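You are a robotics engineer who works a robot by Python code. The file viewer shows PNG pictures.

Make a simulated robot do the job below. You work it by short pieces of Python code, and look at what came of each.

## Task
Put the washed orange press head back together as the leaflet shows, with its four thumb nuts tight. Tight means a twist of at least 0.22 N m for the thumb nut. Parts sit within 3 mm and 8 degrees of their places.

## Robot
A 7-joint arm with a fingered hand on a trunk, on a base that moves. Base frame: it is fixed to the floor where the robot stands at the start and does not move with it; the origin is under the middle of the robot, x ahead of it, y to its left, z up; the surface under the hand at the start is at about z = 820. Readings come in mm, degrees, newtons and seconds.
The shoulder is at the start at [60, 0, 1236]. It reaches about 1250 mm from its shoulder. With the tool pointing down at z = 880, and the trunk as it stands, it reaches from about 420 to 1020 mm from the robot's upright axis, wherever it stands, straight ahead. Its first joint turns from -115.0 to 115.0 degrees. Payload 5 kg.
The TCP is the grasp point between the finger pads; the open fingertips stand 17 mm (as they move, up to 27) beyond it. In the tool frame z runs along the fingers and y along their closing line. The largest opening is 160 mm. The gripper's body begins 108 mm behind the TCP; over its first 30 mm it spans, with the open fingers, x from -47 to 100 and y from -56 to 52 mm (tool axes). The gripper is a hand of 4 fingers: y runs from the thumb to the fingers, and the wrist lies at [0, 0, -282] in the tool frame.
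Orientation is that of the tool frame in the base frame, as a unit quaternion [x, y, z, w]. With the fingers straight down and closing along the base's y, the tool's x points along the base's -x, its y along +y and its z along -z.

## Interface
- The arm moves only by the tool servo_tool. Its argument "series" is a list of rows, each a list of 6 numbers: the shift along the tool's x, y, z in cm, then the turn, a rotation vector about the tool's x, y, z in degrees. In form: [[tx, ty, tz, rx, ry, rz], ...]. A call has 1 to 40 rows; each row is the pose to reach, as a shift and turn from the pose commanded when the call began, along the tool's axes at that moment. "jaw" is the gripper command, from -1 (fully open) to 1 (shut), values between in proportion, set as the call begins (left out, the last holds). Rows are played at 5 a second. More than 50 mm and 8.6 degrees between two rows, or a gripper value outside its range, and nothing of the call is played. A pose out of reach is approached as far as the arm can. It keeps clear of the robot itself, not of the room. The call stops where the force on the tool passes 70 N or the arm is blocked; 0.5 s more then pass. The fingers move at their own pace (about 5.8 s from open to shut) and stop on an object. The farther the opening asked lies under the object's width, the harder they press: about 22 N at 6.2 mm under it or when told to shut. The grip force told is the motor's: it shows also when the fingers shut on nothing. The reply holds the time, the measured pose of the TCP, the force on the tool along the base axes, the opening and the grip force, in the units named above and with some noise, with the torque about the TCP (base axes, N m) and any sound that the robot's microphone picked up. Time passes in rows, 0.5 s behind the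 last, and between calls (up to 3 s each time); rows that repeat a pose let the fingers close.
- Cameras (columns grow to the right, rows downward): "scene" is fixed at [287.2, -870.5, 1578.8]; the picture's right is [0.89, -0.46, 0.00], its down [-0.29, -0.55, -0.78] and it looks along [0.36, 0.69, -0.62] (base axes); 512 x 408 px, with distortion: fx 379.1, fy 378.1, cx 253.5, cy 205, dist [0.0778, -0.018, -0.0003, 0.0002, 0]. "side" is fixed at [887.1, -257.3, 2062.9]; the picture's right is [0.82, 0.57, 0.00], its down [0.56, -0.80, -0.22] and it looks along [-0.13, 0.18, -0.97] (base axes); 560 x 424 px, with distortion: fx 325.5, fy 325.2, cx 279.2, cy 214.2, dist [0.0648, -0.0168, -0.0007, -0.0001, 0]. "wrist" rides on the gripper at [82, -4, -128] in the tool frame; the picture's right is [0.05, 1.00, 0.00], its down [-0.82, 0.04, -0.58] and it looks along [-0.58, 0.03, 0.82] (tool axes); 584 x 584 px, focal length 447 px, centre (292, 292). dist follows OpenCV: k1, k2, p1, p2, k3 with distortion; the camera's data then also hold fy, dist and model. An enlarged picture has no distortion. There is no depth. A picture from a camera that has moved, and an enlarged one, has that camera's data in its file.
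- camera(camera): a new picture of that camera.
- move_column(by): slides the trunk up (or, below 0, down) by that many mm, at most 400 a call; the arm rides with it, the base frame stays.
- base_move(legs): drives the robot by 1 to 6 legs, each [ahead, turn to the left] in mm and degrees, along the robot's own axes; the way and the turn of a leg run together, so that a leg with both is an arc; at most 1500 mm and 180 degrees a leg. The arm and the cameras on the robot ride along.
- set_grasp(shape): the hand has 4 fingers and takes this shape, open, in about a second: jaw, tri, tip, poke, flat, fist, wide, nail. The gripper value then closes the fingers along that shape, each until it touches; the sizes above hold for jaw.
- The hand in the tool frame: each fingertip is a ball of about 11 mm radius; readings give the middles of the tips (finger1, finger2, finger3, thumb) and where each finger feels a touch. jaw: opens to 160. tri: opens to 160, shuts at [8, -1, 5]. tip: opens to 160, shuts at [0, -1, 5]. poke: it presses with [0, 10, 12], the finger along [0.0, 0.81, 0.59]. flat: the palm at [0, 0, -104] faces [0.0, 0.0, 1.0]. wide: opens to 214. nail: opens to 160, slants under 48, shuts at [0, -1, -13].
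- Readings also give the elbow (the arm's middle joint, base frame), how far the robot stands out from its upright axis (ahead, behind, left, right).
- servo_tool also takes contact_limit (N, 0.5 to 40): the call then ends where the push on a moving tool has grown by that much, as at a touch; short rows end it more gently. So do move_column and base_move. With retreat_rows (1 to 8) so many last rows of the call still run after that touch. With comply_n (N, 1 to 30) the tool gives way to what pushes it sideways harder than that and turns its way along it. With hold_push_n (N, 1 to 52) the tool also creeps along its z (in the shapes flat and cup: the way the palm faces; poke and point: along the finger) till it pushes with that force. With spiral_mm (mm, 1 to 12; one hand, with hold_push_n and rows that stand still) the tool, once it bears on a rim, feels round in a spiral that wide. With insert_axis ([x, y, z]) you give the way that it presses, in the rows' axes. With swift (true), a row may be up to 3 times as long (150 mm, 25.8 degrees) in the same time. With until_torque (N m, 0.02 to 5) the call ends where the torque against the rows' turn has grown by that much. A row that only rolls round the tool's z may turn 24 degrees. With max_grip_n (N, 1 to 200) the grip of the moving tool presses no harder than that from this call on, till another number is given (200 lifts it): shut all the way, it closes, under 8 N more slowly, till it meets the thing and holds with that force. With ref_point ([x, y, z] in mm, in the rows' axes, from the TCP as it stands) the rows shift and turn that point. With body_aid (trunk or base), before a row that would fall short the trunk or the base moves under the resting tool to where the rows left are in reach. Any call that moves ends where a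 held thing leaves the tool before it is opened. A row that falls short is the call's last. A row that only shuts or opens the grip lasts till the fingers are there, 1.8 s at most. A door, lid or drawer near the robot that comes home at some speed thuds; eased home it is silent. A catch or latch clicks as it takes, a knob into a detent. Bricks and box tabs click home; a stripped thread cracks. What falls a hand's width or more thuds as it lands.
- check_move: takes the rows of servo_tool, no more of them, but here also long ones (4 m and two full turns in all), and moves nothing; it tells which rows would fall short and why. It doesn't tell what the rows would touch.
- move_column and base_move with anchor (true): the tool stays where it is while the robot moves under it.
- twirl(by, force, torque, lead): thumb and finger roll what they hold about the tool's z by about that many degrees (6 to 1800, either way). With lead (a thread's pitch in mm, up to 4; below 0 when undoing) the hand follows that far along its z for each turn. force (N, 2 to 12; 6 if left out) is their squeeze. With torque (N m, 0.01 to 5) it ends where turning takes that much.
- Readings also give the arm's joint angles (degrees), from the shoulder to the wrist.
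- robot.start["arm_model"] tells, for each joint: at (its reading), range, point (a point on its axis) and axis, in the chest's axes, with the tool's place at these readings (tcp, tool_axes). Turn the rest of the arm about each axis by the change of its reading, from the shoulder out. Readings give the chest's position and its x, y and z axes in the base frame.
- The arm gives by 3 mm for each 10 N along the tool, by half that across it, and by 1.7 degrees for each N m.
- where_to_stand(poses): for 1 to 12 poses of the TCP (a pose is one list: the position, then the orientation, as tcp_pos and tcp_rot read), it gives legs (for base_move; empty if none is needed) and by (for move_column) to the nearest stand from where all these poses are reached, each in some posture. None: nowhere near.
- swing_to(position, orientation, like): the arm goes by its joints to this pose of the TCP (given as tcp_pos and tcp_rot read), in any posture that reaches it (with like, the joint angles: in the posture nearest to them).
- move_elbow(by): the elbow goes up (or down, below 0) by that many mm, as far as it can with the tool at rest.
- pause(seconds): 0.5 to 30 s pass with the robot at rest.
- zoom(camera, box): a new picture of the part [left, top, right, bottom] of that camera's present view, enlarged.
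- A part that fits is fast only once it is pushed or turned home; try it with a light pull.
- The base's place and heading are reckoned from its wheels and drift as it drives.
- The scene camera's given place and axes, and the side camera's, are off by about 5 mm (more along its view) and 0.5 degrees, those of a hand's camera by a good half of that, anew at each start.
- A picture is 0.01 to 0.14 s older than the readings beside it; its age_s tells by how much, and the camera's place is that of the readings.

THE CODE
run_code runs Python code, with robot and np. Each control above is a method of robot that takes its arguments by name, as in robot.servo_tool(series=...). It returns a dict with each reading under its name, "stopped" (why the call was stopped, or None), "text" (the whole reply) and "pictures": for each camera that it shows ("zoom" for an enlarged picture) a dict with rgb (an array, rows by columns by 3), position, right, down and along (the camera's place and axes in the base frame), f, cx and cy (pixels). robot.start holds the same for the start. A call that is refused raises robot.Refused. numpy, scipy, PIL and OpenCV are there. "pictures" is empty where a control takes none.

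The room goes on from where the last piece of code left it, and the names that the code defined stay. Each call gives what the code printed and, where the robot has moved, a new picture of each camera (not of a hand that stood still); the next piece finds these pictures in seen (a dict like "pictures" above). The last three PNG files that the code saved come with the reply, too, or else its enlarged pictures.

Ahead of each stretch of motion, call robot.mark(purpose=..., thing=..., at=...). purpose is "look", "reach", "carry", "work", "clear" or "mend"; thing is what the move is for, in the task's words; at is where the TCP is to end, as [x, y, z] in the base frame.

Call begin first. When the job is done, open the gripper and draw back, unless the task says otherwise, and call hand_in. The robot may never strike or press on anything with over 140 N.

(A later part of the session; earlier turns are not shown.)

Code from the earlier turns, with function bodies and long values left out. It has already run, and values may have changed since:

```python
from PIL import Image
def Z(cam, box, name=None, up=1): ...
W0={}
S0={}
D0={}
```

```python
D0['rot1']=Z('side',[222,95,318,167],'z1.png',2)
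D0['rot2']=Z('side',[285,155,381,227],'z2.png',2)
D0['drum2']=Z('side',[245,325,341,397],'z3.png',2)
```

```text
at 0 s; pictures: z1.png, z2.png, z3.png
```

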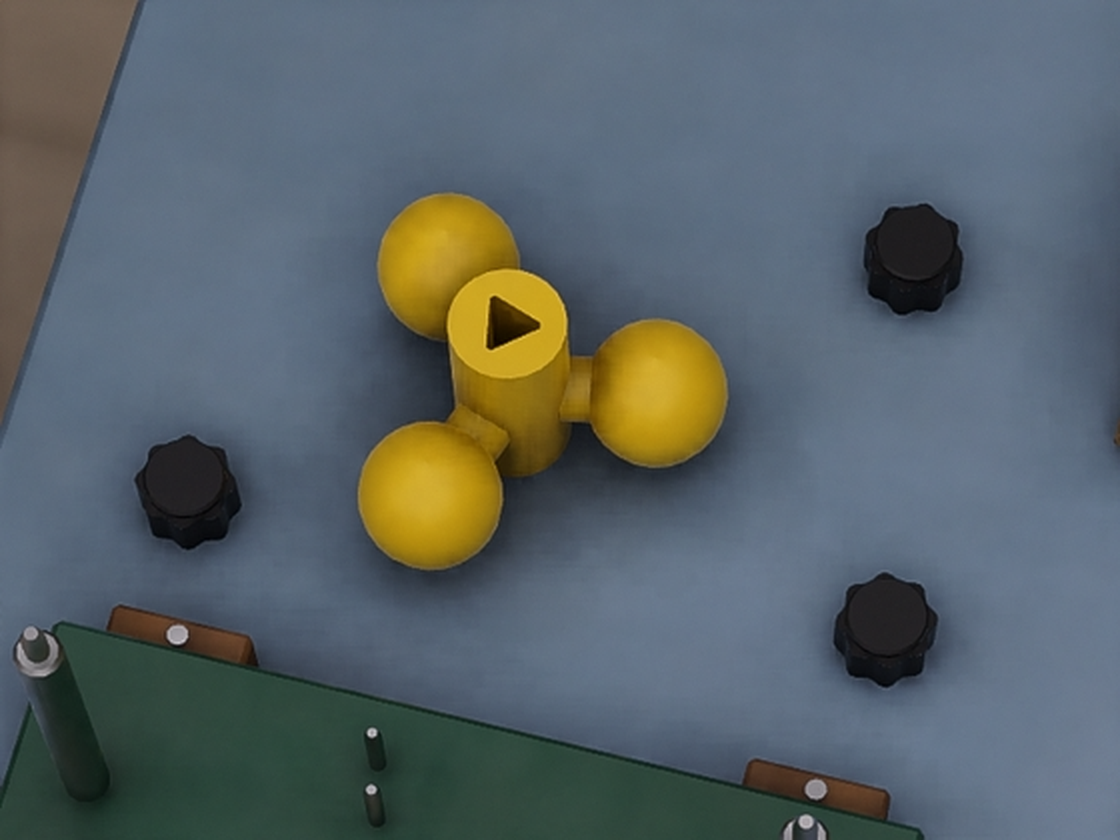

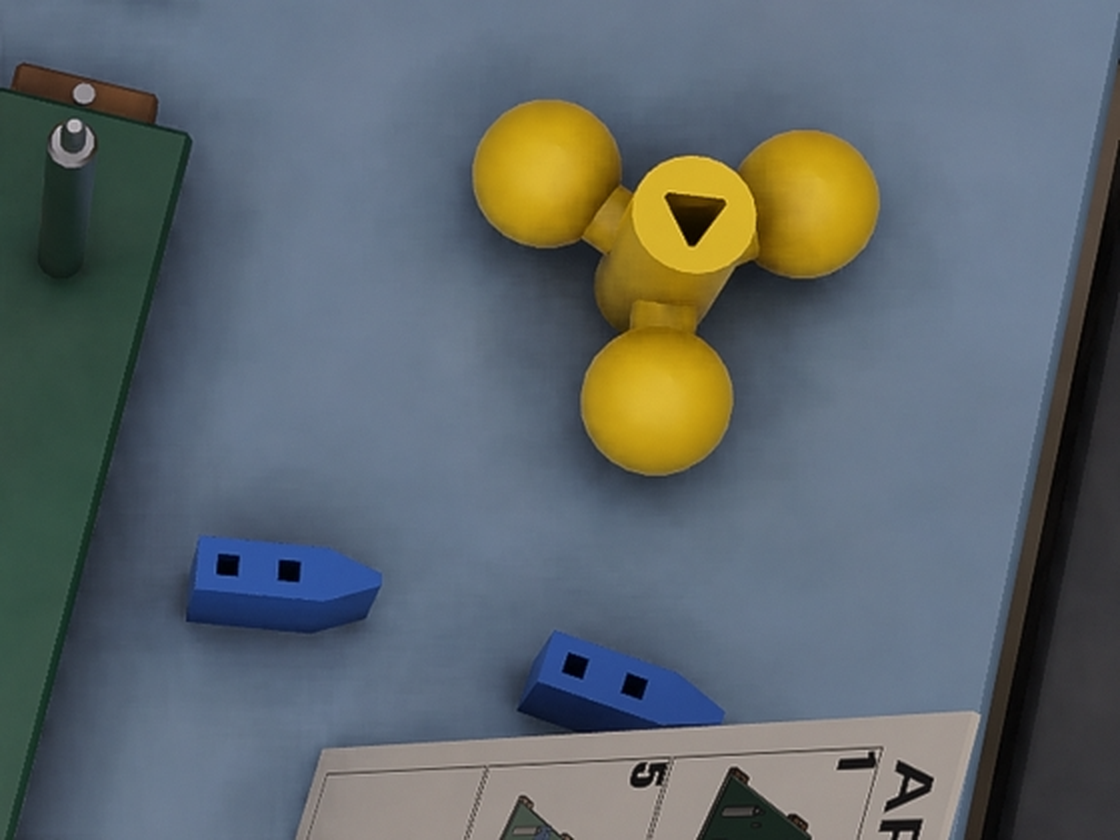

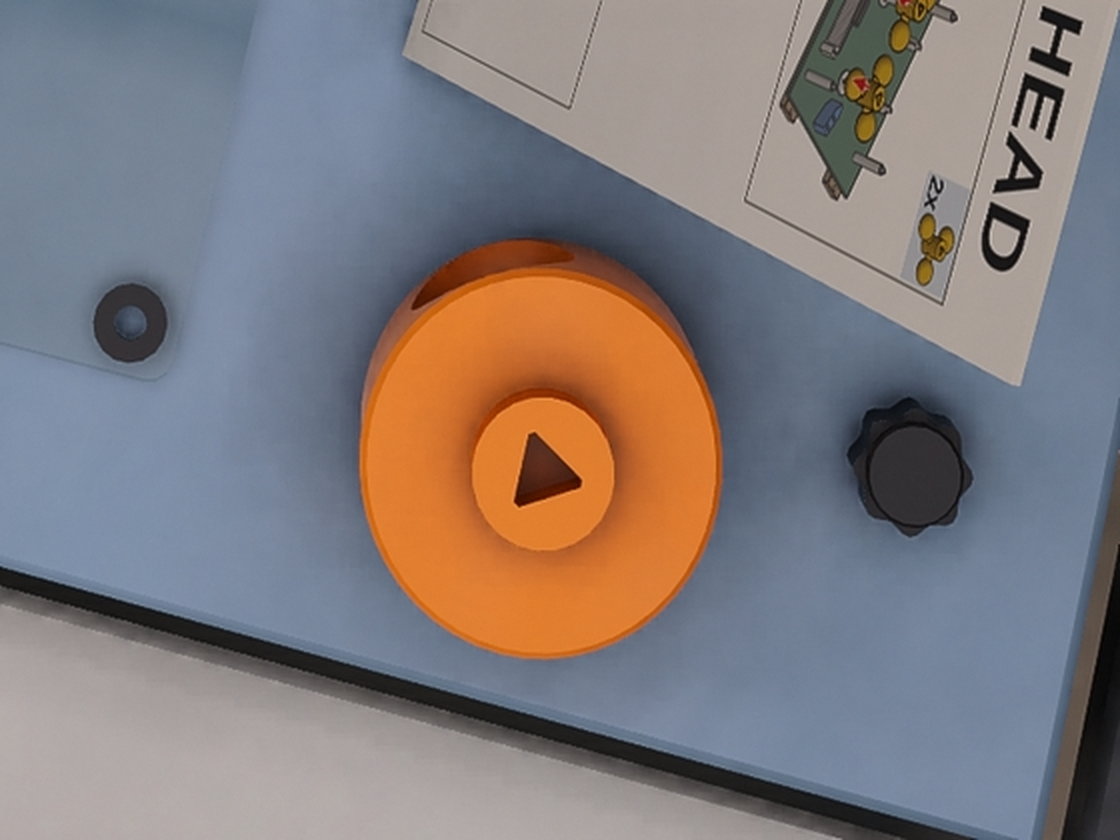

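```python
D0['cover']=Z('side',[155,252,303,363],'z1.png',2)
S0['cover']=Z('scene',[255,225,430,365],'z2.png',2)
S0['drum2']=Z('scene',[395,210,475,274],'z3.png',2)
```

```text
at 0 s; pictures: z1.png, z2.png, z3.png
```

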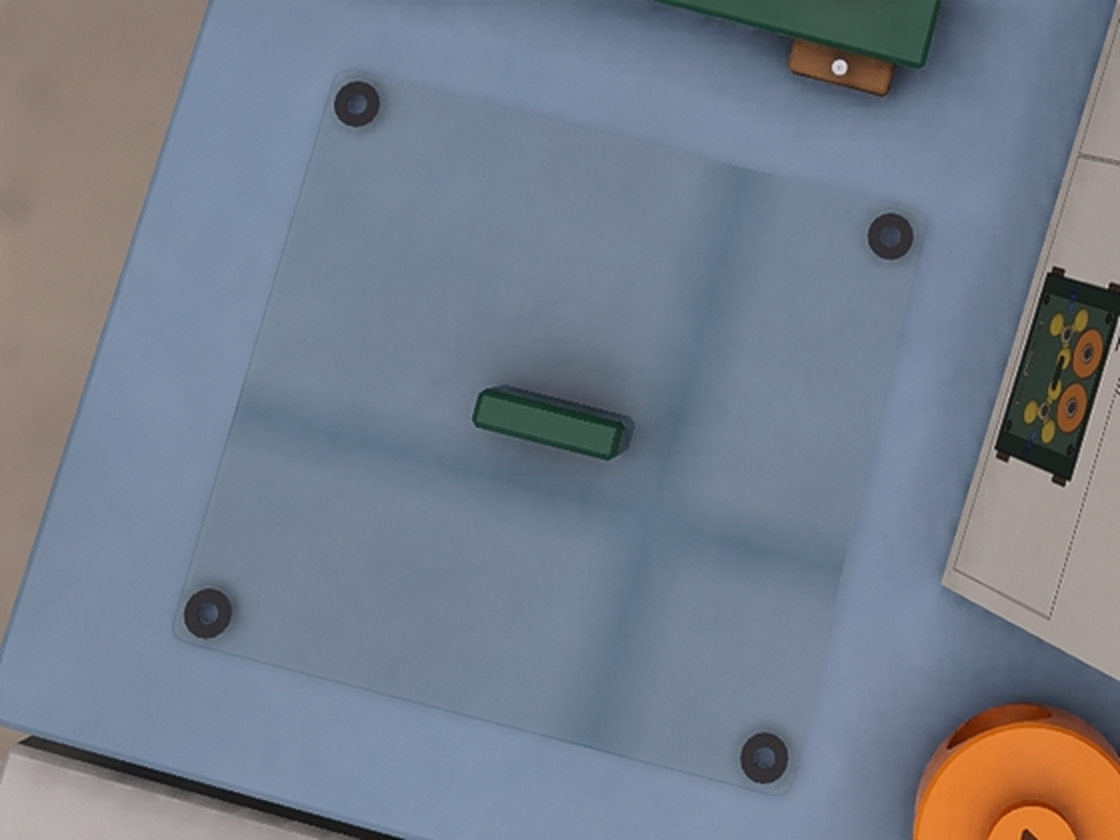

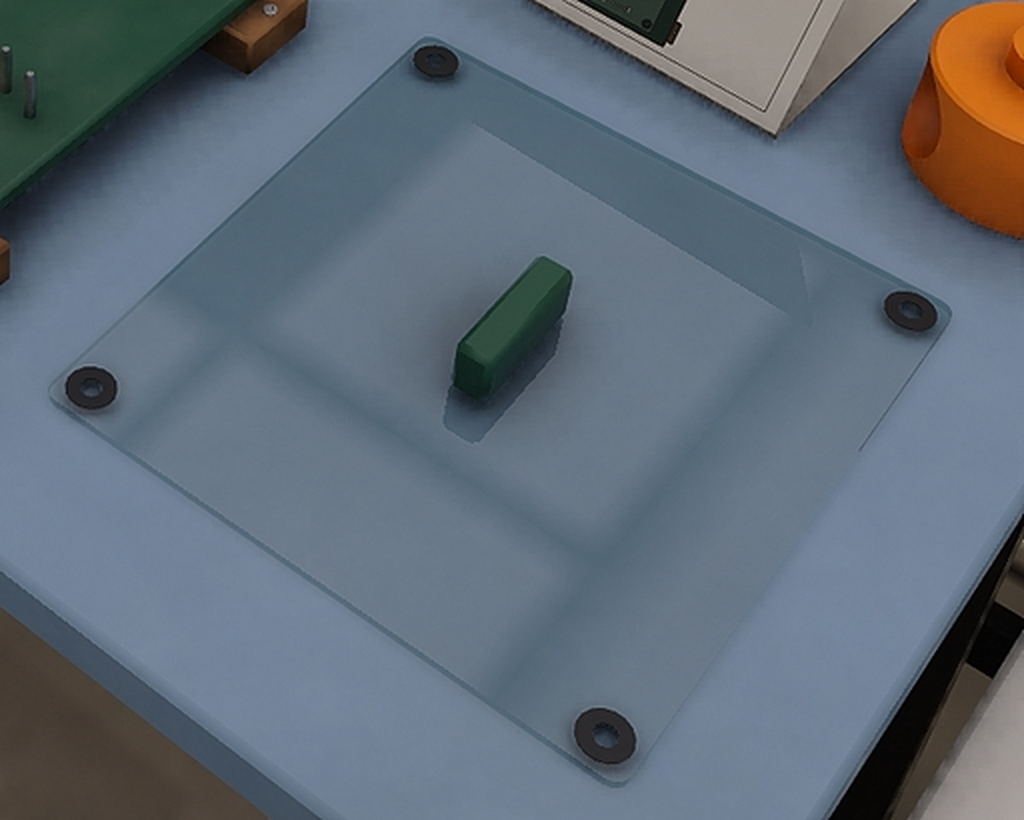

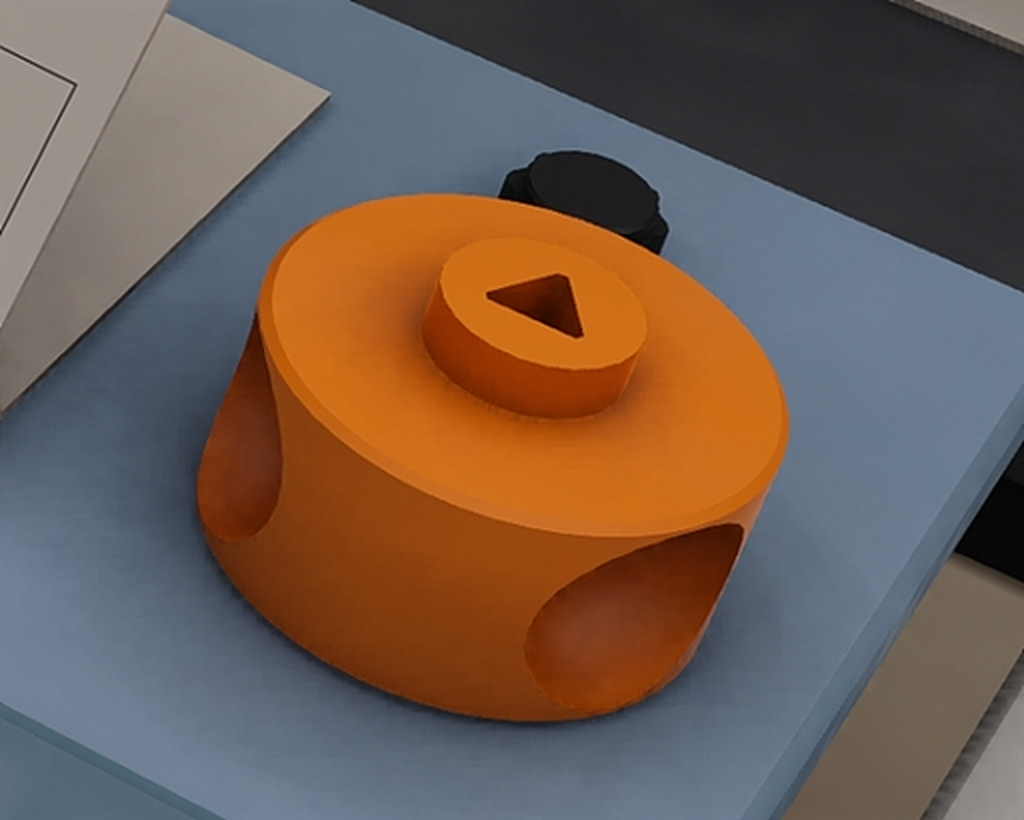

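```python
W0['rot1']=Z('wrist',[60,0,220,160],'z1.png',1.6)
W0['nuts']=Z('wrist',[95,60,325,290],'z2.png',1.6)
W0['blue']=Z('wrist',[30,275,170,415],'z3.png',1.6)
```

```text
at 0 s; pictures: z1.png, z2.png, z3.png
```

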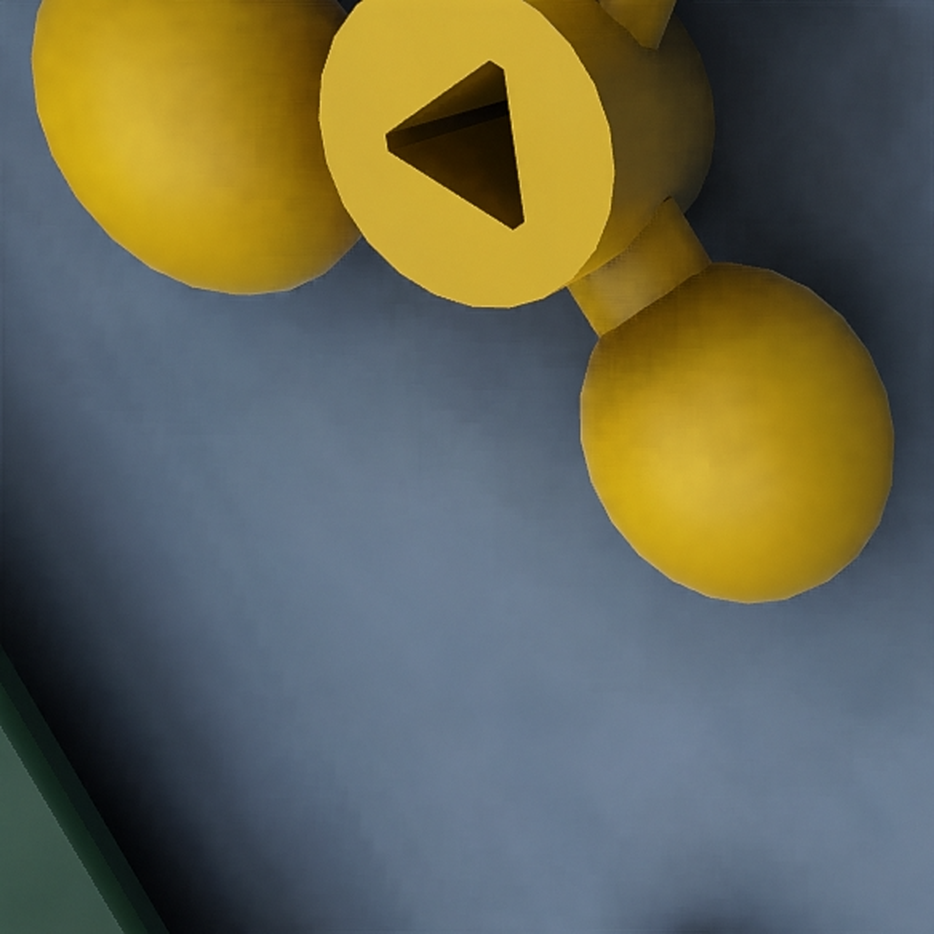

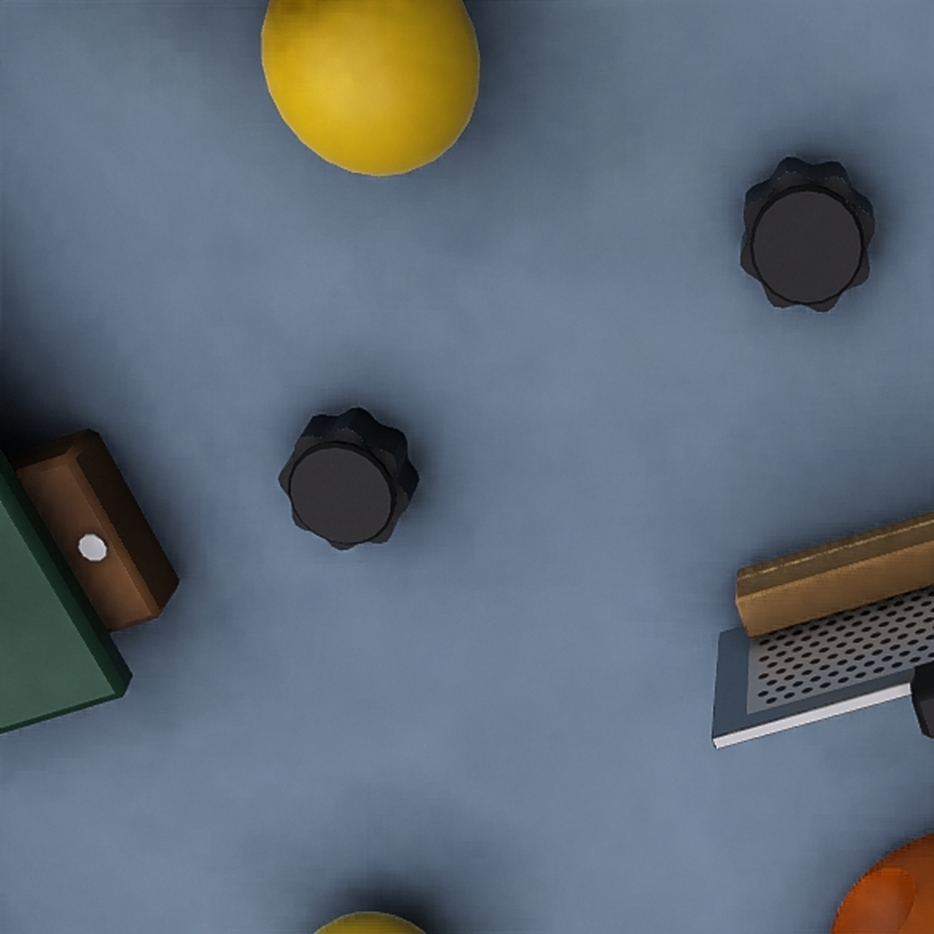

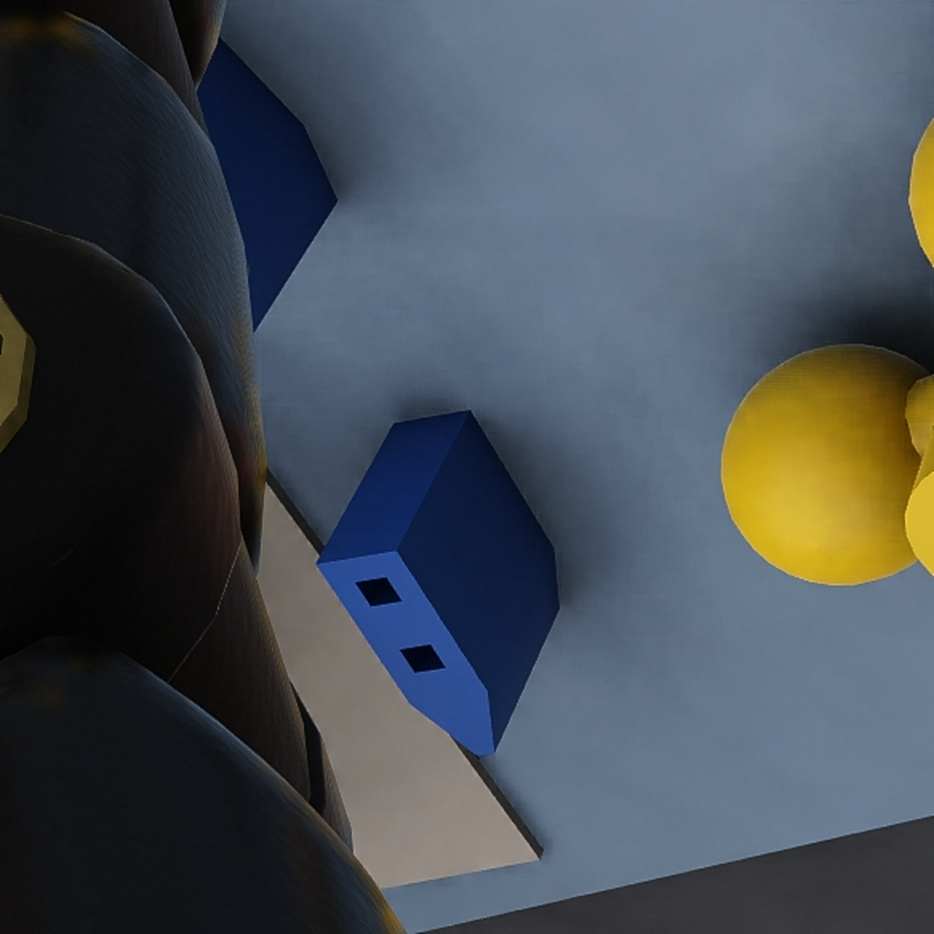

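```python
from scipy.spatial.transform import Rotation as Rot, Slerp
from scipy.optimize import least_squares
import cv2
np.set_printoptions(precision=2,suppress=True,linewidth=160)
for d,c,u in ((S0,'scene',2),(D0,'side',2),(W0,'wrist',934/584)):
    for k,p in d.items(): p['cam']=c; p['up']=u; p['view']=0
OBS=[]
def ob(n,p,u,v,s=1.5): OBS.append((n,p,u,v,s))
T=[('postFL',S0['pA'],93,137),('postFL',D0['pA'],113,113),('postBL',S0['rot2'],63,220),('postBL',D0['pA'],887,300),
('postFR',S0['pC'],388,101),('postFR',D0['pB'],116,308),('postBR',S0['pB'],922,135),('postBR',D0['pB'],928,517),
('sFL',S0['pA'],665,118),('sFL',D0['pA'],435,398),('sBL',S0['rot2'],180,477),('sBL',D0['pA'],704,541),
('sFR',S0['pB'],341,400),('sFR',D0['pB'],560,247),('sBR',S0['pB'],541,173),('sBR',D0['pB'],877,246),
('pLo',S0['pA'],385,241),('pLo',D0['pA'],454,211),('pLi',S0['pA'],452,264),('pLi',D0['pA'],453,268),
('pRi',S0['pC'],773,231),('pRi',D0['pB'],471,481),('pRo',S0['pC'],826,285),('pRo',D0['pB'],438,537),
('scFR',S0['pC'],680,697),('scFR',D0['pB'],184,586),('scBR',S0['cover'],270,9),('scBR',D0['pB'],864,763),('scBL',D0['pA'],897,268),('scBL',W0['nuts'],92,547),
('n1',S0['sieve'],143,572),('n1',D0['pC'],182,303),('n1',W0['nuts'],807,247),('n2',S0['sieve'],500,705),('n2',D0['pC'],154,675),('n2',W0['nuts'],340,495),
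('n3',S0['rot1'],235,618),('n3',D0['rot1'],186,481),('n4',S0['drum2'],594,190),('n4',D0['drum2'],916,474),
('rot1',S0['rot1'],389,218),('rot1',D0['rot1'],507,323),('rot1',W0['rot1'],466,145),('rot2',S0['rot2'],419,158),('rot2',D0['rot2'],694,214),('rot2',W0['rot'],440,697),
('drum1',S0['sieve'],721,172),('drum1',D0['pC'],881,416),('drum1',W0['drum'],481,650),('drum2',S0['drum2'],544,303),('drum2',D0['drum2'],543,473),
('b1o',S0['pB'],547,98),('b1i',S0['pB'],587,62),('b1o',D0['rot2'],228,565),('b1i',D0['rot2'],289,571),
('b2o',S0['rot2'],789,413),('b2i',S0['rot2'],836,389),('b2o',D0['rot2'],575,665),('b2i',D0['rot2'],634,686),('b2o',W0['blue'],378,591),('b2i',W0['blue'],422,658),
('cFL',S0['cover'],91,387),('cFL',D0['cover'],357,104),('cBL',S0['cover'],436,61),('cBL',D0['cover'],890,236),('cBR',S0['cover'],910,311),('cBR',D0['cover'],764,757),('cFR',S0['cover'],605,736),('cFR',D0['cover'],208,613),
('svL',S0['sieve'],172,210),('svL',D0['pC'],546,27),('svL',W0['sieve'],876,393),('svR',S0['sieve'],492,368),('svR',D0['pC'],445,438),('svR',W0['sieve'],60,621)]
for t in T: ob(*t)
CE={'scene':np.zeros(6),'side':np.zeros(6),'wrist':np.zeros(6)}
VE={}
def campose(p,ce=None,ve=None):
    ce=CE if ce is None else ce; ve=VE if ve is None else ve
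    e=ce[p['cam']]
    if p['cam']=='wrist' and p.get('view') in ve: e=e+ve[p['view']]
    R=np.array([p['right'],p['down'],p['along']]).T
    return np.array(p['position'])+R@e[:3], R@cv2.Rodrigues(np.radians(e[3:]))[0]
def proj(p,X,ce=None,ve=None):
    c,R=campose(p,ce,ve); x=(np.asarray(X,float)-c)@R
    return np.stack([(p['f']*x[...,0]/x[...,2]+p['cx'])*p['up'],(p['f']*x[...,1]/x[...,2]+p['cy'])*p['up']],-1)
def ray(p,u,v):
    c,R=campose(p); d=R@np.array([(u/p['up']-p['cx'])/p['f'],(v/p['up']-p['cy'])/p['f'],1]); return c,d/np.linalg.norm(d)
def onz(p,u,v,z):
    c,d=ray(p,u,v); return c+d*(z-c[2])/d[2]
def tri(*L):
    A=np.zeros((3,3));b=np.zeros(3)
    for p,u,v in L:
        c,d=ray(p,u,v);M=np.eye(3)-np.outer(d,d);A+=M;b+=M@c
    return np.linalg.solve(A,b)
LEVEL=[['postFL','postBL','postFR','postBR'],['sFL','sBL','sFR','sBR'],['pLo','pLi','pRi','pRo'],['n1','n2','n3','n4'],['rot1','rot2','drum1','drum2'],['cFL','cBL','cBR','cFR'],['b1o','b1i','b2o','b2i'],['scFR','scBR','scBL'],['svL','svR']]
PRI=[]  # (name, xyz, sigma xyz)
P={}
def bundle(show=True):
    names=sorted({o[0] for o in OBS}); views=sorted({o[1]['view'] for o in OBS if o[1]['cam']=='wrist'})
    X0=[P[n] if n in P else tri(*[(o[1],o[2],o[3]) for o in OBS if o[0]==n]) for n in names]
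    ix={n:i for i,n in enumerate(names)}; nv=len(views)
    groups={}
    for i,o in enumerate(OBS): groups.setdefault(id(o[1]),[]).append(i)
    G=[(OBS[g[0]][1],np.array([ix[OBS[i][0]] for i in g]),np.array([OBS[i][2:4] for i in g],float),np.array([OBS[i][4] for i in g])[:,None],g) for g in groups.values()]
    def unpack(x):
        return {'scene':x[:6],'side':x[6:12],'wrist':x[12:18]},{v:x[18+6*i:24+6*i] for i,v in enumerate(views)},x[18+6*nv:].reshape(-1,3)
    def f(x):
        ce,ve,X=unpack(x); r=[]
        for p,ii,uv,s,g in G: r.append(((proj(p,X[ii],ce,ve)-uv)/s).ravel())
        r+= [ce['scene']/[4,4,7,.4,.4,.4],ce['side']/[4,4,7,.4,.4,.4],ce['wrist']/[2,2,3.5,.22,.22,.22]]
        for v in views: r.append(ve[v]/[.25,.25,.25,.04,.04,.04])
        for L in LEVEL:
            z=X[[ix[n] for n in L if n in ix],2]; r.append((z-z.mean())/.2)
        for n,xyz,s in PRI: r.append((X[ix[n]]-xyz)/s)
        return np.concatenate(r)
    x0=np.concatenate([CE['scene'],CE['side'],CE['wrist']]+[VE.get(v,np.zeros(6)) for v in views]+X0)
    s=least_squares(f,x0,loss='soft_l1',f_scale=2,x_scale='jac')
    ce,ve,X=unpack(s.x); CE.update(ce); VE.update(ve)
    sd=np.sqrt(np.diag(np.linalg.inv(s.jac.T@s.jac)))[18+6*nv:].reshape(-1,3)
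    for n in names: P[n]=X[ix[n]].copy()
    print(CE); print('cost',s.cost)
    for o in OBS:
        e=proj(o[1],P[o[0]])-o[2:4]
        if np.abs(e).max()>2.2*o[4]: print('res',o[0],o[1]['cam'],o[1]['view'],e)
    if show:
        for n in names:
            if show is True or n in show: print(n,P[n],sd[ix[n]])
bundle()
```

```text
{'scene': array([-0.48, -0.81, -2.23,  0.37, -0.03, -0.04]), 'side': array([1.05, 2.03, 4.64, 0.05, 0.2 , 0.14]), 'wrist': array([ 0.15, -0.15, -1.06, -0.06,  0.15,  0.07])}
cost 11.065091499677333
b1i [805.07  68.74 864.21] [2.58 2.23 3.24]
b1o [787.73  58.92 864.19] [2.54 2.21 3.24]
b2i [917.58 100.57 864.22] [2.89 2.34 3.24]
b2o [898.27  95.46 864.23] [2.83 2.32 3.24]
cBL [ 858.01 -248.79  824.17] [2.73 2.77 3.34]
cBR [ 946.29 -476.06  824.16] [3.05 3.48 3.33]
cFL [ 606.56 -346.61  824.18] [2.36 2.86 3.34]
cFR [ 694.9  -574.16  824.16] [2.63 3.61 3.33]
drum1 [794.54 435.8  892.06] [2.88 2.56 3.12]
drum2 [1062.27 -429.85  892.02] [3.31 3.39 3.11]
n1 [566.13 363.99 840.17] [2.46 2.33 3.27]
n2 [637.33 241.3  840.24] [2.4  2.17 3.27]
n3 [408.67 144.4  840.21] [2.28 2.14 3.27]
n4 [1160.74 -374.81  840.24] [3.66 3.37 3.27]
pLi [541.24  76.24 882.14] [2.21 2.09 3.16]
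pLo [529.8   92.77 882.17] [2.22 2.09 3.16]
pRi [ 643.71 -198.08  882.18] [2.26 2.43 3.15]
pRo [ 645.8  -218.05  882.18] [2.27 2.47 3.15]
postBL [682.25 116.91 974.91] [2.34 2.09 2.94]
postBR [ 776.61 -135.89  974.9 ] [2.43 2.35 2.93]
postFL [453.5   31.53 974.91] [2.17 2.06 2.94]
postFR [ 548.24 -221.23  974.93] [2.17 2.41 2.93]
rot1 [484.17 234.65 892.08] [2.28 2.06 3.1 ]
rot2 [848.21 235.86 892.03] [2.77 2.26 3.12]
sBL [675.09  29.99 946.63] [2.29 2.1  3.  ]
sBR [714.29 -74.66 946.7 ] [2.32 2.21 3.  ]
sFL [580.71  20.29 946.66] [2.19 2.07 3.  ]
sFR [ 636.71 -129.36  946.69] [2.22 2.26 3.  ]
scBL [653.64 173.45 845.21] [2.38 2.13 3.25]
scBR [ 792.15 -197.37  845.21] [2.53 2.55 3.26]
scFR [ 581.35 -276.26  845.23] [2.25 2.61 3.25]
svL [624.38 494.46 891.86] [2.63 2.64 3.17]
svR [679.78 345.87 891.85] [2.53 2.27 3.16]
at 0 s; pictures: none, as the robot has not moved
```

```python
col={'sFL':tri((S0['pA'],695,415),(D0['pA'],456,490)),'sBL':tri((S0['pB'],206,288),(D0['pA'],706,622)),'sFR':tri((S0['pB'],349,708),(D0['pB'],591,305)),'sBR':tri((S0['pB'],540,475),(D0['pB'],886,305))}
print(col)
def ang(v): return np.degrees(np.arctan2(v[1],v[0]))
zc=np.mean([c[2] for c in col.values()])
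for n,p,a,b in (('sFL',S0['pA'],(659,429),(730,426)),('sBL',S0['pB'],(187,306),(244,287)),('sFR',S0['pB'],(329,732),(392,708)),('sBR',S0['pB'],(506,487),(577,485))):
    A=onz(p,*a,zc);B=onz(p,*b,zc);print(n,A-P[n],B-P[n],np.linalg.norm(B-A),'vertex dir',(ang(B-A)+90)%120)
print('guideR',[tri((S0['pC'],*a),(D0['pB'],*b)) for a,b in (((240,255),(213,210)),((291,221),(256,221)),((274,210),(261,204)),((223,244),(218,193)),((199,227),(223,172)),((246,194),(268,181)))])
print('guideR bottom',tri((S0['pC'],304,394),(D0['pB'],283,254)))
print('guideL',[tri((S0['pA'],*a),(D0['pA'],*b)) for a,b in (((274,472),(106,335)),((321,445),(148,344)),((357,467),(136,381)),((310,495),(96,372)))])
print('blue2',tri((W0['blue'],396,550),(D0['rot2'],555,630)),tri((W0['blue'],317,563),(D0['rot2'],537,679)),tri((W0['blue'],395,422),(D0['rot2'],517,709)),onz(W0['blue'],494,753,864.2),onz(W0['blue'],486,690,864.2))
print('leaf',tri((S0['rot2'],734,678),(D0['rot2'],323,749)),tri((S0['cover'],776,134),(D0['drum2'],403,55)))
def ortho(p,c,z,half=40,res=0.1):
    n=int(2*half/res); g=(np.arange(n)+.5)*res-half
    # picture: right = -y, up = +x
    yy,xx=np.meshgrid(-g,-g); X=np.stack([c[0]+xx,c[1]+yy,np.full_like(xx,z)],-1)
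    uv=(proj(p,X)/p['up']-.5).astype(np.float32)
    return cv2.remap(p['rgb'],uv[...,0],uv[...,1],cv2.INTER_CUBIC)
def ZZ(cam,box,name=None,up=None,view=None):
    p=robot.zoom(camera=cam,box=[int(round(b)) for b in box])['pictures']['zoom']
    p['cam']=cam; p['up']=up or 2; p['view']=view
    if name: show(p,name)
    return p
def show(p,name,lines=(),pts=(),gamma=1):
    im=cv2.resize(p['rgb'],None,fx=p['up'],fy=p['up'],interpolation=cv2.INTER_CUBIC)
    if gamma!=1: im=(255*(im/255.)**gamma).astype(np.uint8)
    im=np.ascontiguousarray(im)
    for L in lines:
        uv=proj(p,np.array(L))-.5
        cv2.polylines(im,[np.round(uv*16).astype(np.int32)],False,(255,0,255),1,cv2.LINE_AA,4)
    for X in pts:
        uv=proj(p,X)-.5; cv2.circle(im,tuple(int(a) for a in np.round(uv*16)),32,(255,0,0),-1,cv2.LINE_AA,4)
    Image.fromarray(im).save(name)
S0['leaf']=ZZ('scene',[270,90,470,250],'z1.png')
D0['leaf']=ZZ('side',[220,205,440,370],'z2.png')
S0['hand']=ZZ('scene',[80,0,190,88]);show(S0['hand'],'z3.png',gamma=.6)
```

```text
{'sFL': array([580.94,  20.25, 859.42]), 'sBL': array([675.18,  30.15, 859.25]), 'sFR': array([ 636.65, -129.19,  859.1 ]), 'sBR': array([714.4 , -74.72, 858.95])}
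sFL [ -9.55  -0.71 -87.49] [  6.11  -7.55 -87.49] 17.08420734138483 vertex dir 66.42085060680157
sBL [ -7.09  -4.69 -87.46] [  8.94  -4.04 -87.46] 16.04748478770919 vertex dir 92.35358287986419
sFR [ -7.43  -5.41 -87.52] [  8.71  -4.67 -87.52] 16.157813288056936 vertex dir 92.63032103832955
sBR [ -9.19  -0.83 -87.53] [  6.16  -7.97 -87.53] 16.927485094291487 vertex dir 65.04719492162876
guideR [array([ 531.83, -176.93,  905.73]), array([ 545.05, -172.15,  905.72]), array([ 543.18, -167.07,  905.56]), array([ 529.94, -171.86,  905.54]), array([ 527.31, -165.66,  906.31]), array([ 540.21, -159.81,  905.34])]
guideR bottom [ 544.53 -172.4   856.71]
guideL [array([470.55, -12.76, 905.92]), array([483.18,  -7.33, 905.21]), array([487.69, -19.63, 905.84]), array([475.27, -24.47, 905.83])]
blue2 [886.71 101.48 864.02] [890.88  84.51 864.24] [891.01  84.54 820.34] [946.38 110.17 864.2 ] [926.82 112.15 864.2 ]
leaf [845.78  34.99 824.48] [ 970.23 -366.35  825.48]
at 0 s; pictures: z1.png, z2.png, z3.png
```

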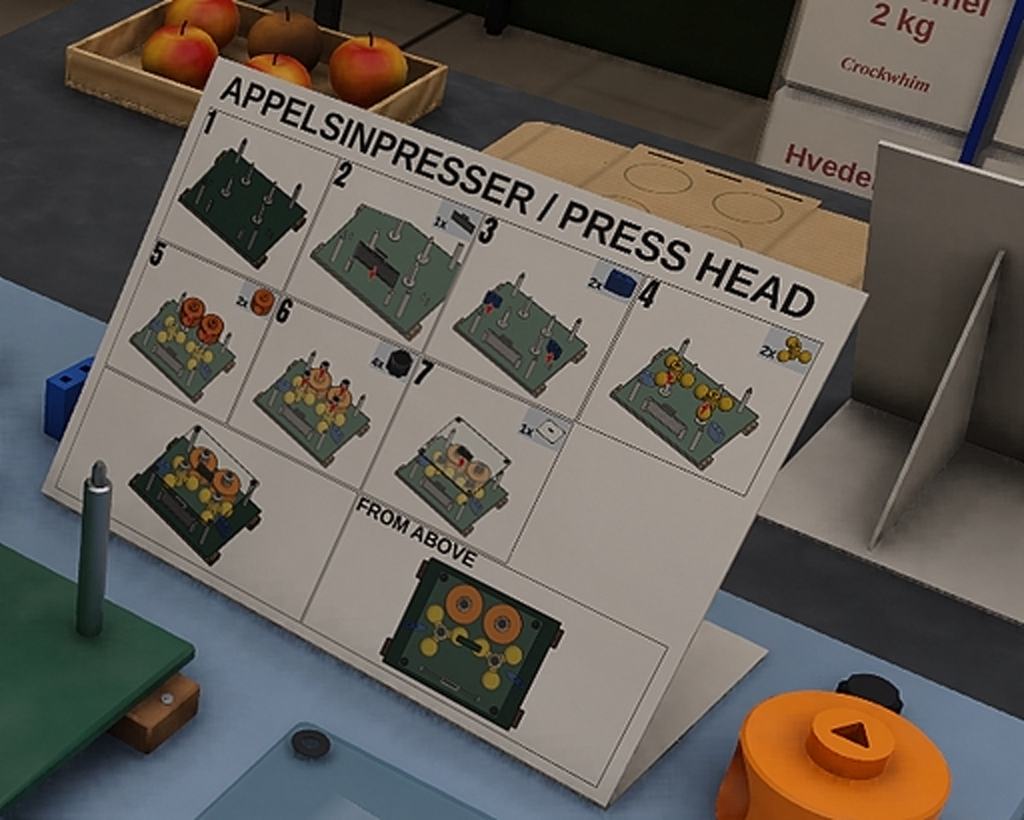

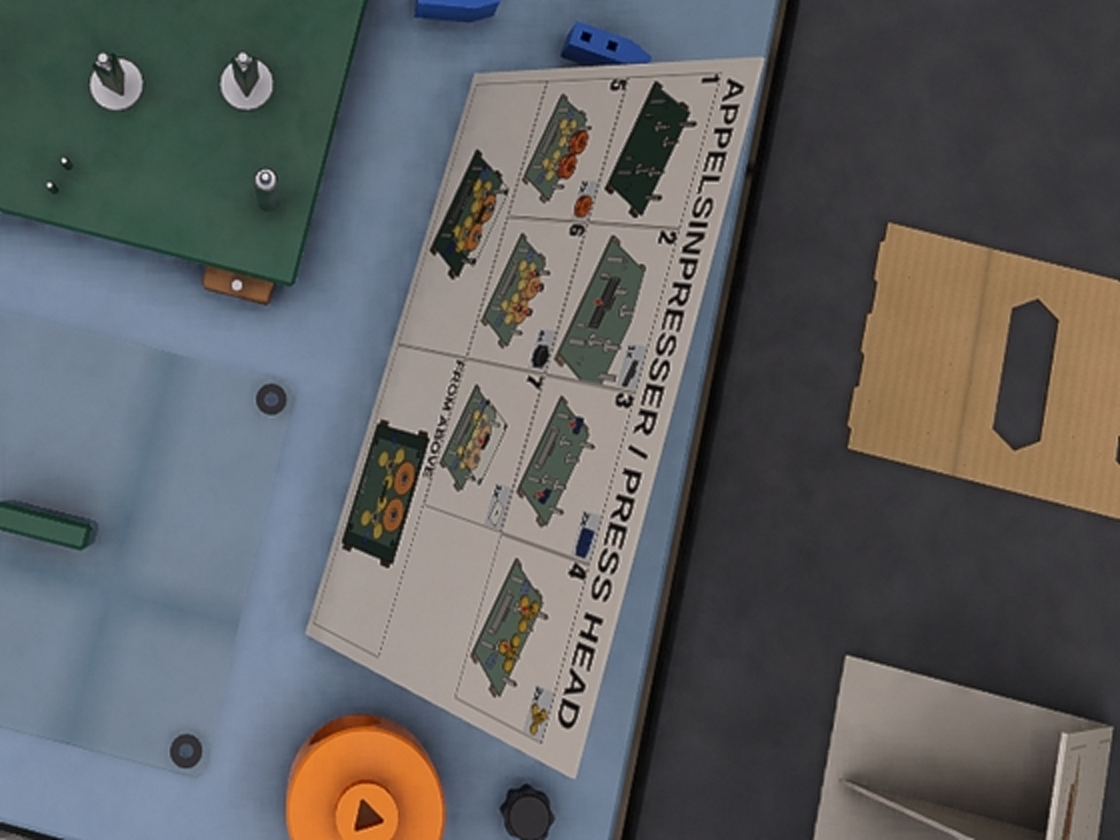

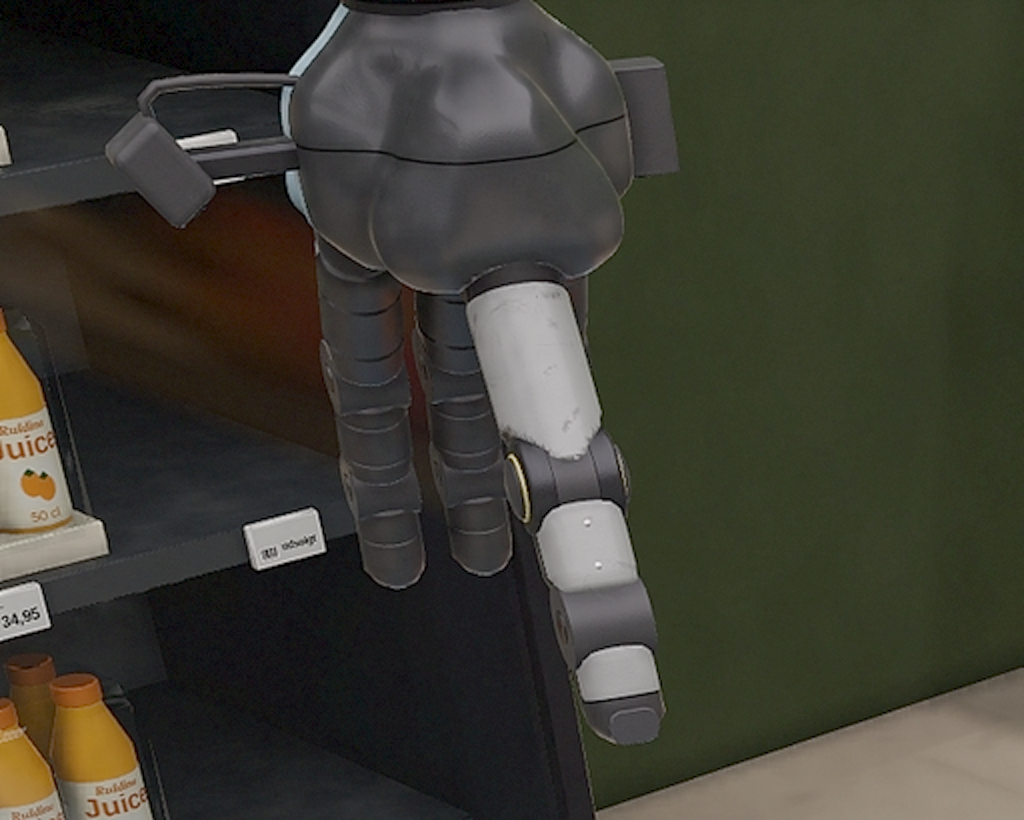

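```python
LT=tri((S0['leaf'],217,58),(D0['leaf'],763,58));RT=tri((S0['leaf'],866,294),(D0['leaf'],576,777));print(LT,RT)
print('leaf foot',onz(W0['blue'],540,860,823),onz(S0['drum2'],330,94,823))
for k,p in W0.items(): print(k,p['position'],p['along'],p['right'])
print('handle',tri((W0['sieve'],470,552),(D0['pC'],503,200),(S0['sieve'],322,236)))
for uv in ((340,563),(585,497),(594,546),(353,609)): print(onz(W0['sieve'],*uv,910))
print('sieve bottom',tri((W0['sieve'],66,470),(S0['sieve'],505,547),(D0['pC'],418,524)))
print(onz(W0['sieve'],57,614,891.9)-onz(W0['sieve'],62,627,891.9))
R0=Rot.from_quat([0,1,0,0])
def RZ(psi): return Rot.from_euler('z',psi,degrees=True)*R0
LAST=[robot.start]
def cur():
    r=LAST[0]; return np.array(r['tcp_pos'],float),Rot.from_quat(r['tcp_rot'])
def rep(r,full=False):
    LAST[0]=r
    if full: print(r['text']); return r
    p,R=cur(); e=(R*R0.inv()).as_euler('zyx',degrees=True)
    print('t',r['time'],'pos',p,'yaw,ty,tx',e,'F',r['ft_force'],'T',r['wrist_torque'],'w',r['gripper_width'],'g',r['grasp_force'],'stop',r['stopped'])
    for k in r:
        if k not in robot.start and k!='pictures': print('  ',k,r[k])
    return r
def rows_for(poses,start=None):
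    p0,Rs=start or cur()
    return [list(map(float,np.r_[Rs.inv().apply(p-p0)/10,np.degrees((Rs.inv()*R).as_rotvec())])) for p,R in poses]
def path(wps,v=40,w=7.5,blend=30,start=None,nmin=3):
    p0,Rs=start or cur()
    ps=[p0]+[np.array(a,float) for a,b in wps]; Rs_=[Rs]
    for a,b in wps: Rs_.append(Rs_[-1] if b is None else b)
    L=[max(np.linalg.norm(ps[i+1]-ps[i])/v,np.degrees((Rs_[i].inv()*Rs_[i+1]).magnitude())/w,1e-3) for i in range(len(wps))]
    s=np.r_[0,np.cumsum(L)]; sl=Slerp(s,Rot.concatenate(Rs_)); ps=np.array(ps); S=s[-1]
    n=max(int(np.ceil(S+3)),nmin)
    vel=np.minimum(1,np.minimum(np.arange(n)+.6,n-np.arange(n)-.6)/3); u=np.cumsum(vel)/vel.sum()*S
    out=[]
    for x in u:
        h=max(min(blend/v,x,S-x),0); xs=np.clip(np.linspace(x-h,x+h,11),0,S)
        out.append((np.array([np.interp(xs,s,ps[:,k]).mean() for k in range(3)]),sl(xs).mean()))
    return out
def go(wps,v=40,w=7.5,blend=30,full=False,nmin=3,hold=0,**kw):
    po=path(wps,v,w,blend,nmin=nmin); po+= [po[-1]]*hold
    st=cur()
    while po:
        r=robot.servo_tool(series=rows_for(po[:40],st),**kw); st=po[:40][-1]; po=po[40:]
        rep(r,full)
        if r['stopped']: break
    return r
def chk(wps):
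    print(robot.check_move(series=rows_for([(np.array(a,float),b) for a,b in wps]))['text'])
def jaw(wd): return float(1-2*wd/160)
chk([([652,420,1000],RZ(-69.5)),([652,420,905],RZ(-69.5)),([652,420,1080],RZ(-69.5)),([507,-92,1080],RZ(-69.5)),([507,-92,935],RZ(-69.5))])
print(robot.where_to_stand(poses=[list(map(float,[*p,*RZ(a).as_quat()])) for p,a in (([1161,-375,835],0),([1062,-430,890],0),([409,144,835],0),([581,20,950],0),([637,-129,950],0),([566,364,835],0))])['text'])
```

```text
[ 990.08   80.7  1082.8 ] [1115.52 -319.67 1083.1 ]
leaf foot [1030.1    91.78  823.  ] [1153.16 -309.26  823.  ]
sieve [ 445.9  354.3 1311.8] [ 0.58  0.03 -0.82] [-0.05  1.    0.  ]
drum [ 445.9  354.3 1311.8] [ 0.58  0.03 -0.82] [-0.05  1.    0.  ]
rot [ 445.9  354.3 1311.8] [ 0.58  0.03 -0.82] [-0.05  1.    0.  ]
rot1 [ 445.9  354.3 1311.8] [ 0.58  0.03 -0.82] [-0.05  1.    0.  ]
nuts [ 445.9  354.3 1311.8] [ 0.58  0.03 -0.82] [-0.05  1.    0.  ]
blue [ 445.9  354.3 1311.8] [ 0.58  0.03 -0.82] [-0.05  1.    0.  ]
handle [651.92 420.68 909.26]
[654.94 397.33 910.  ]
[639.34 440.33 910.  ]
[649.06 443.46 910.  ]
[664.37 400.63 910.  ]
sieve bottom [678.15 345.4  828.48]
[-2.83 -1.05  0.  ]
every row is in reach
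fingertips at the last pose, as now bent (base frame): [[581.0, -32.0, 928.0], [591.0, -60.0, 928.0], [602.0, -88.0, 928.0], [421.0, -124.0, 931.0]]
legs: [[0.0, -51.3], [480.2, 0.0], [0.0, 51.3]]
by: 0.0
at 0 s; pictures: scene, wrist, side
```

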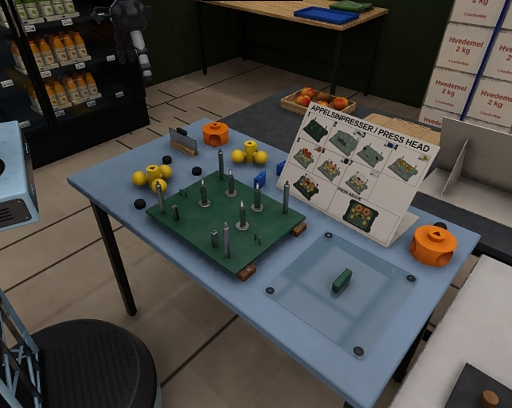

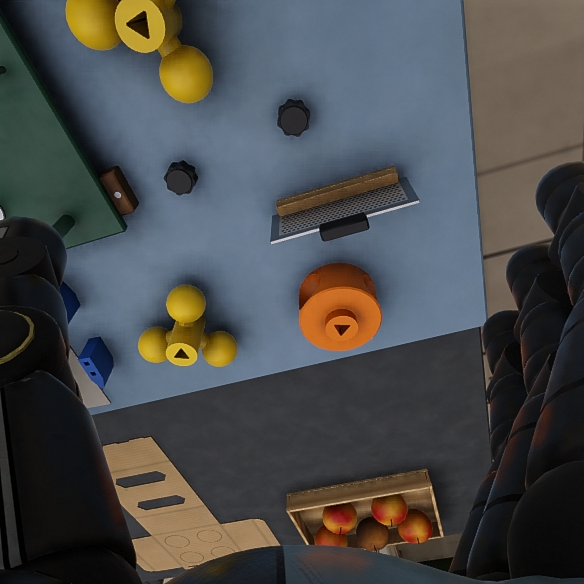

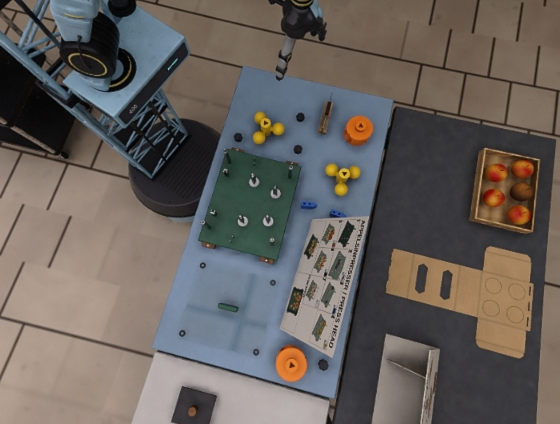

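```python
robot.mark(purpose='reach',thing='sieve',at=[652,420,906])
r=go([([652,420.4,985],RZ(-69.5))],v=25,w=5,jaw=jaw(50),full=True,hold=2)
```

```text
time: 4.0
tcp_pos: [653.3, 421.1, 984.4]
tcp_rot: [0.57, 0.822, 0.0, -0.002]
ft_force: [-0.3, 1.2, 1.0]
mean force: [0.26, 0.18, -0.05]
wrist_torque: [-0.02, -0.01, 0.0]
gripper_width: 49.5
grasp_force: 0.0
shape: jaw
fingertips: [[30.0, 34.9, 6.0], [-0.6, 34.7, 5.8], [-30.3, 35.0, 6.3], [0.6, -36.4, 4.4]]
joint angles: [-41.9, 44.0, -9.6, 92.2, 9.6, 44.8, 7.6]
elbow: [346.8, 245.3, 1564.0]
joints allow a turn about the tool's z of: [200.0, -230.0]
trunk travel left (down, up): [-591.0, 399.0]
robot x, y, heading: [2.1, -2.1, -0.1]
stands out: [743.0, 310.0, 523.0, 350.0]
chest position: [0.0, 0.0, 1236.2]
chest axes: [[1.0, 0.0, -0.0002], [0.0, 1.0, -0.0004], [0.0002, 0.0004, 1.0]]
at 4 s; pictures: scene, wrist, side
```

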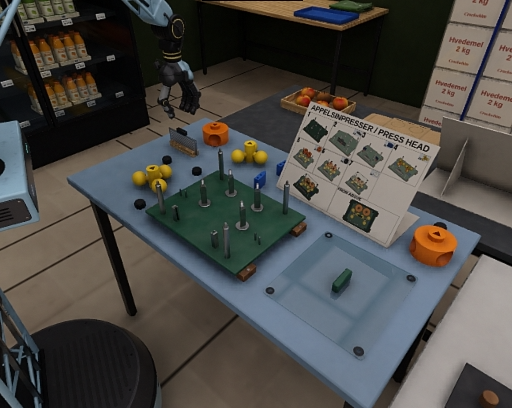

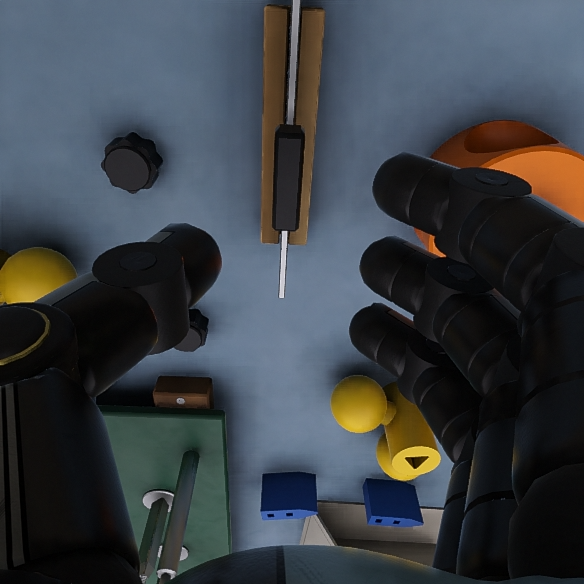

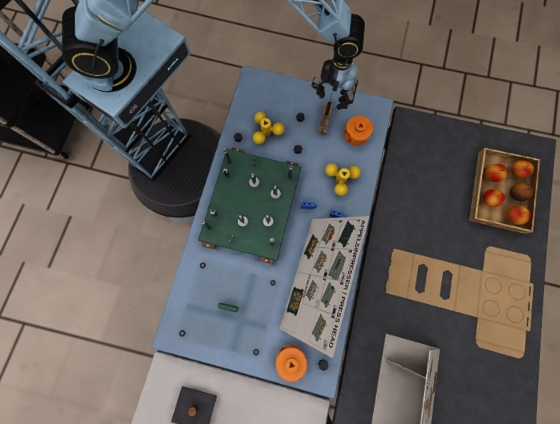

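```python
W1={}
W1['a']=ZZ('wrist',[90,90,320,320],view=1,up=1.75)
W1['b']=ZZ('wrist',[250,370,450,570],view=1,up=1.75)
W1['c']=ZZ('wrist',[90,374,300,584],view=1,up=1.75)
for i,k in enumerate('abc'):
    p=W1[k]; show(p,f'z{i+1}.png',gamma=.8)
    print(k,{n:proj(p,X).round(1).tolist() for n,X in P.items() if (proj(p,X)>0).all() and (proj(p,X)<1022).all()})
p,R=cur(); print(R.inv().apply(W1['a']['position']-p), R.inv().apply(W1['a']['along'])*100, R.inv().apply(W1['a']['right'])*100)
print(R0.inv().apply(W0['rot']['position']-robot.start['tcp_pos']),R0.inv().apply(W0['rot']['along'])*100,R0.inv().apply(W0['rot']['right'])*100)
```

```text
a {'n1': [164.2, 351.0], 'svR': [849.0, 923.4]}
b {'b1i': [200.5, 740.0], 'b1o': [104.9, 745.0], 'b2i': [750.0, 780.8], 'b2o': [658.0, 773.2], 'rot2': [851.8, 469.4]}
c {'b1i': [969.7, 685.5], 'b1o': [878.8, 690.2], 'scBL': [437.8, 130.6]}
[  81.33   -3.64 -127.53] [-57.97   2.91  81.42] [ 5.35 99.85  0.24]
[  81.7   -5.1 -128.8] [-57.65   3.11  81.64] [ 5.29 99.86 -0.06]
at 4 s; pictures: z1.png, z2.png, z3.png
```

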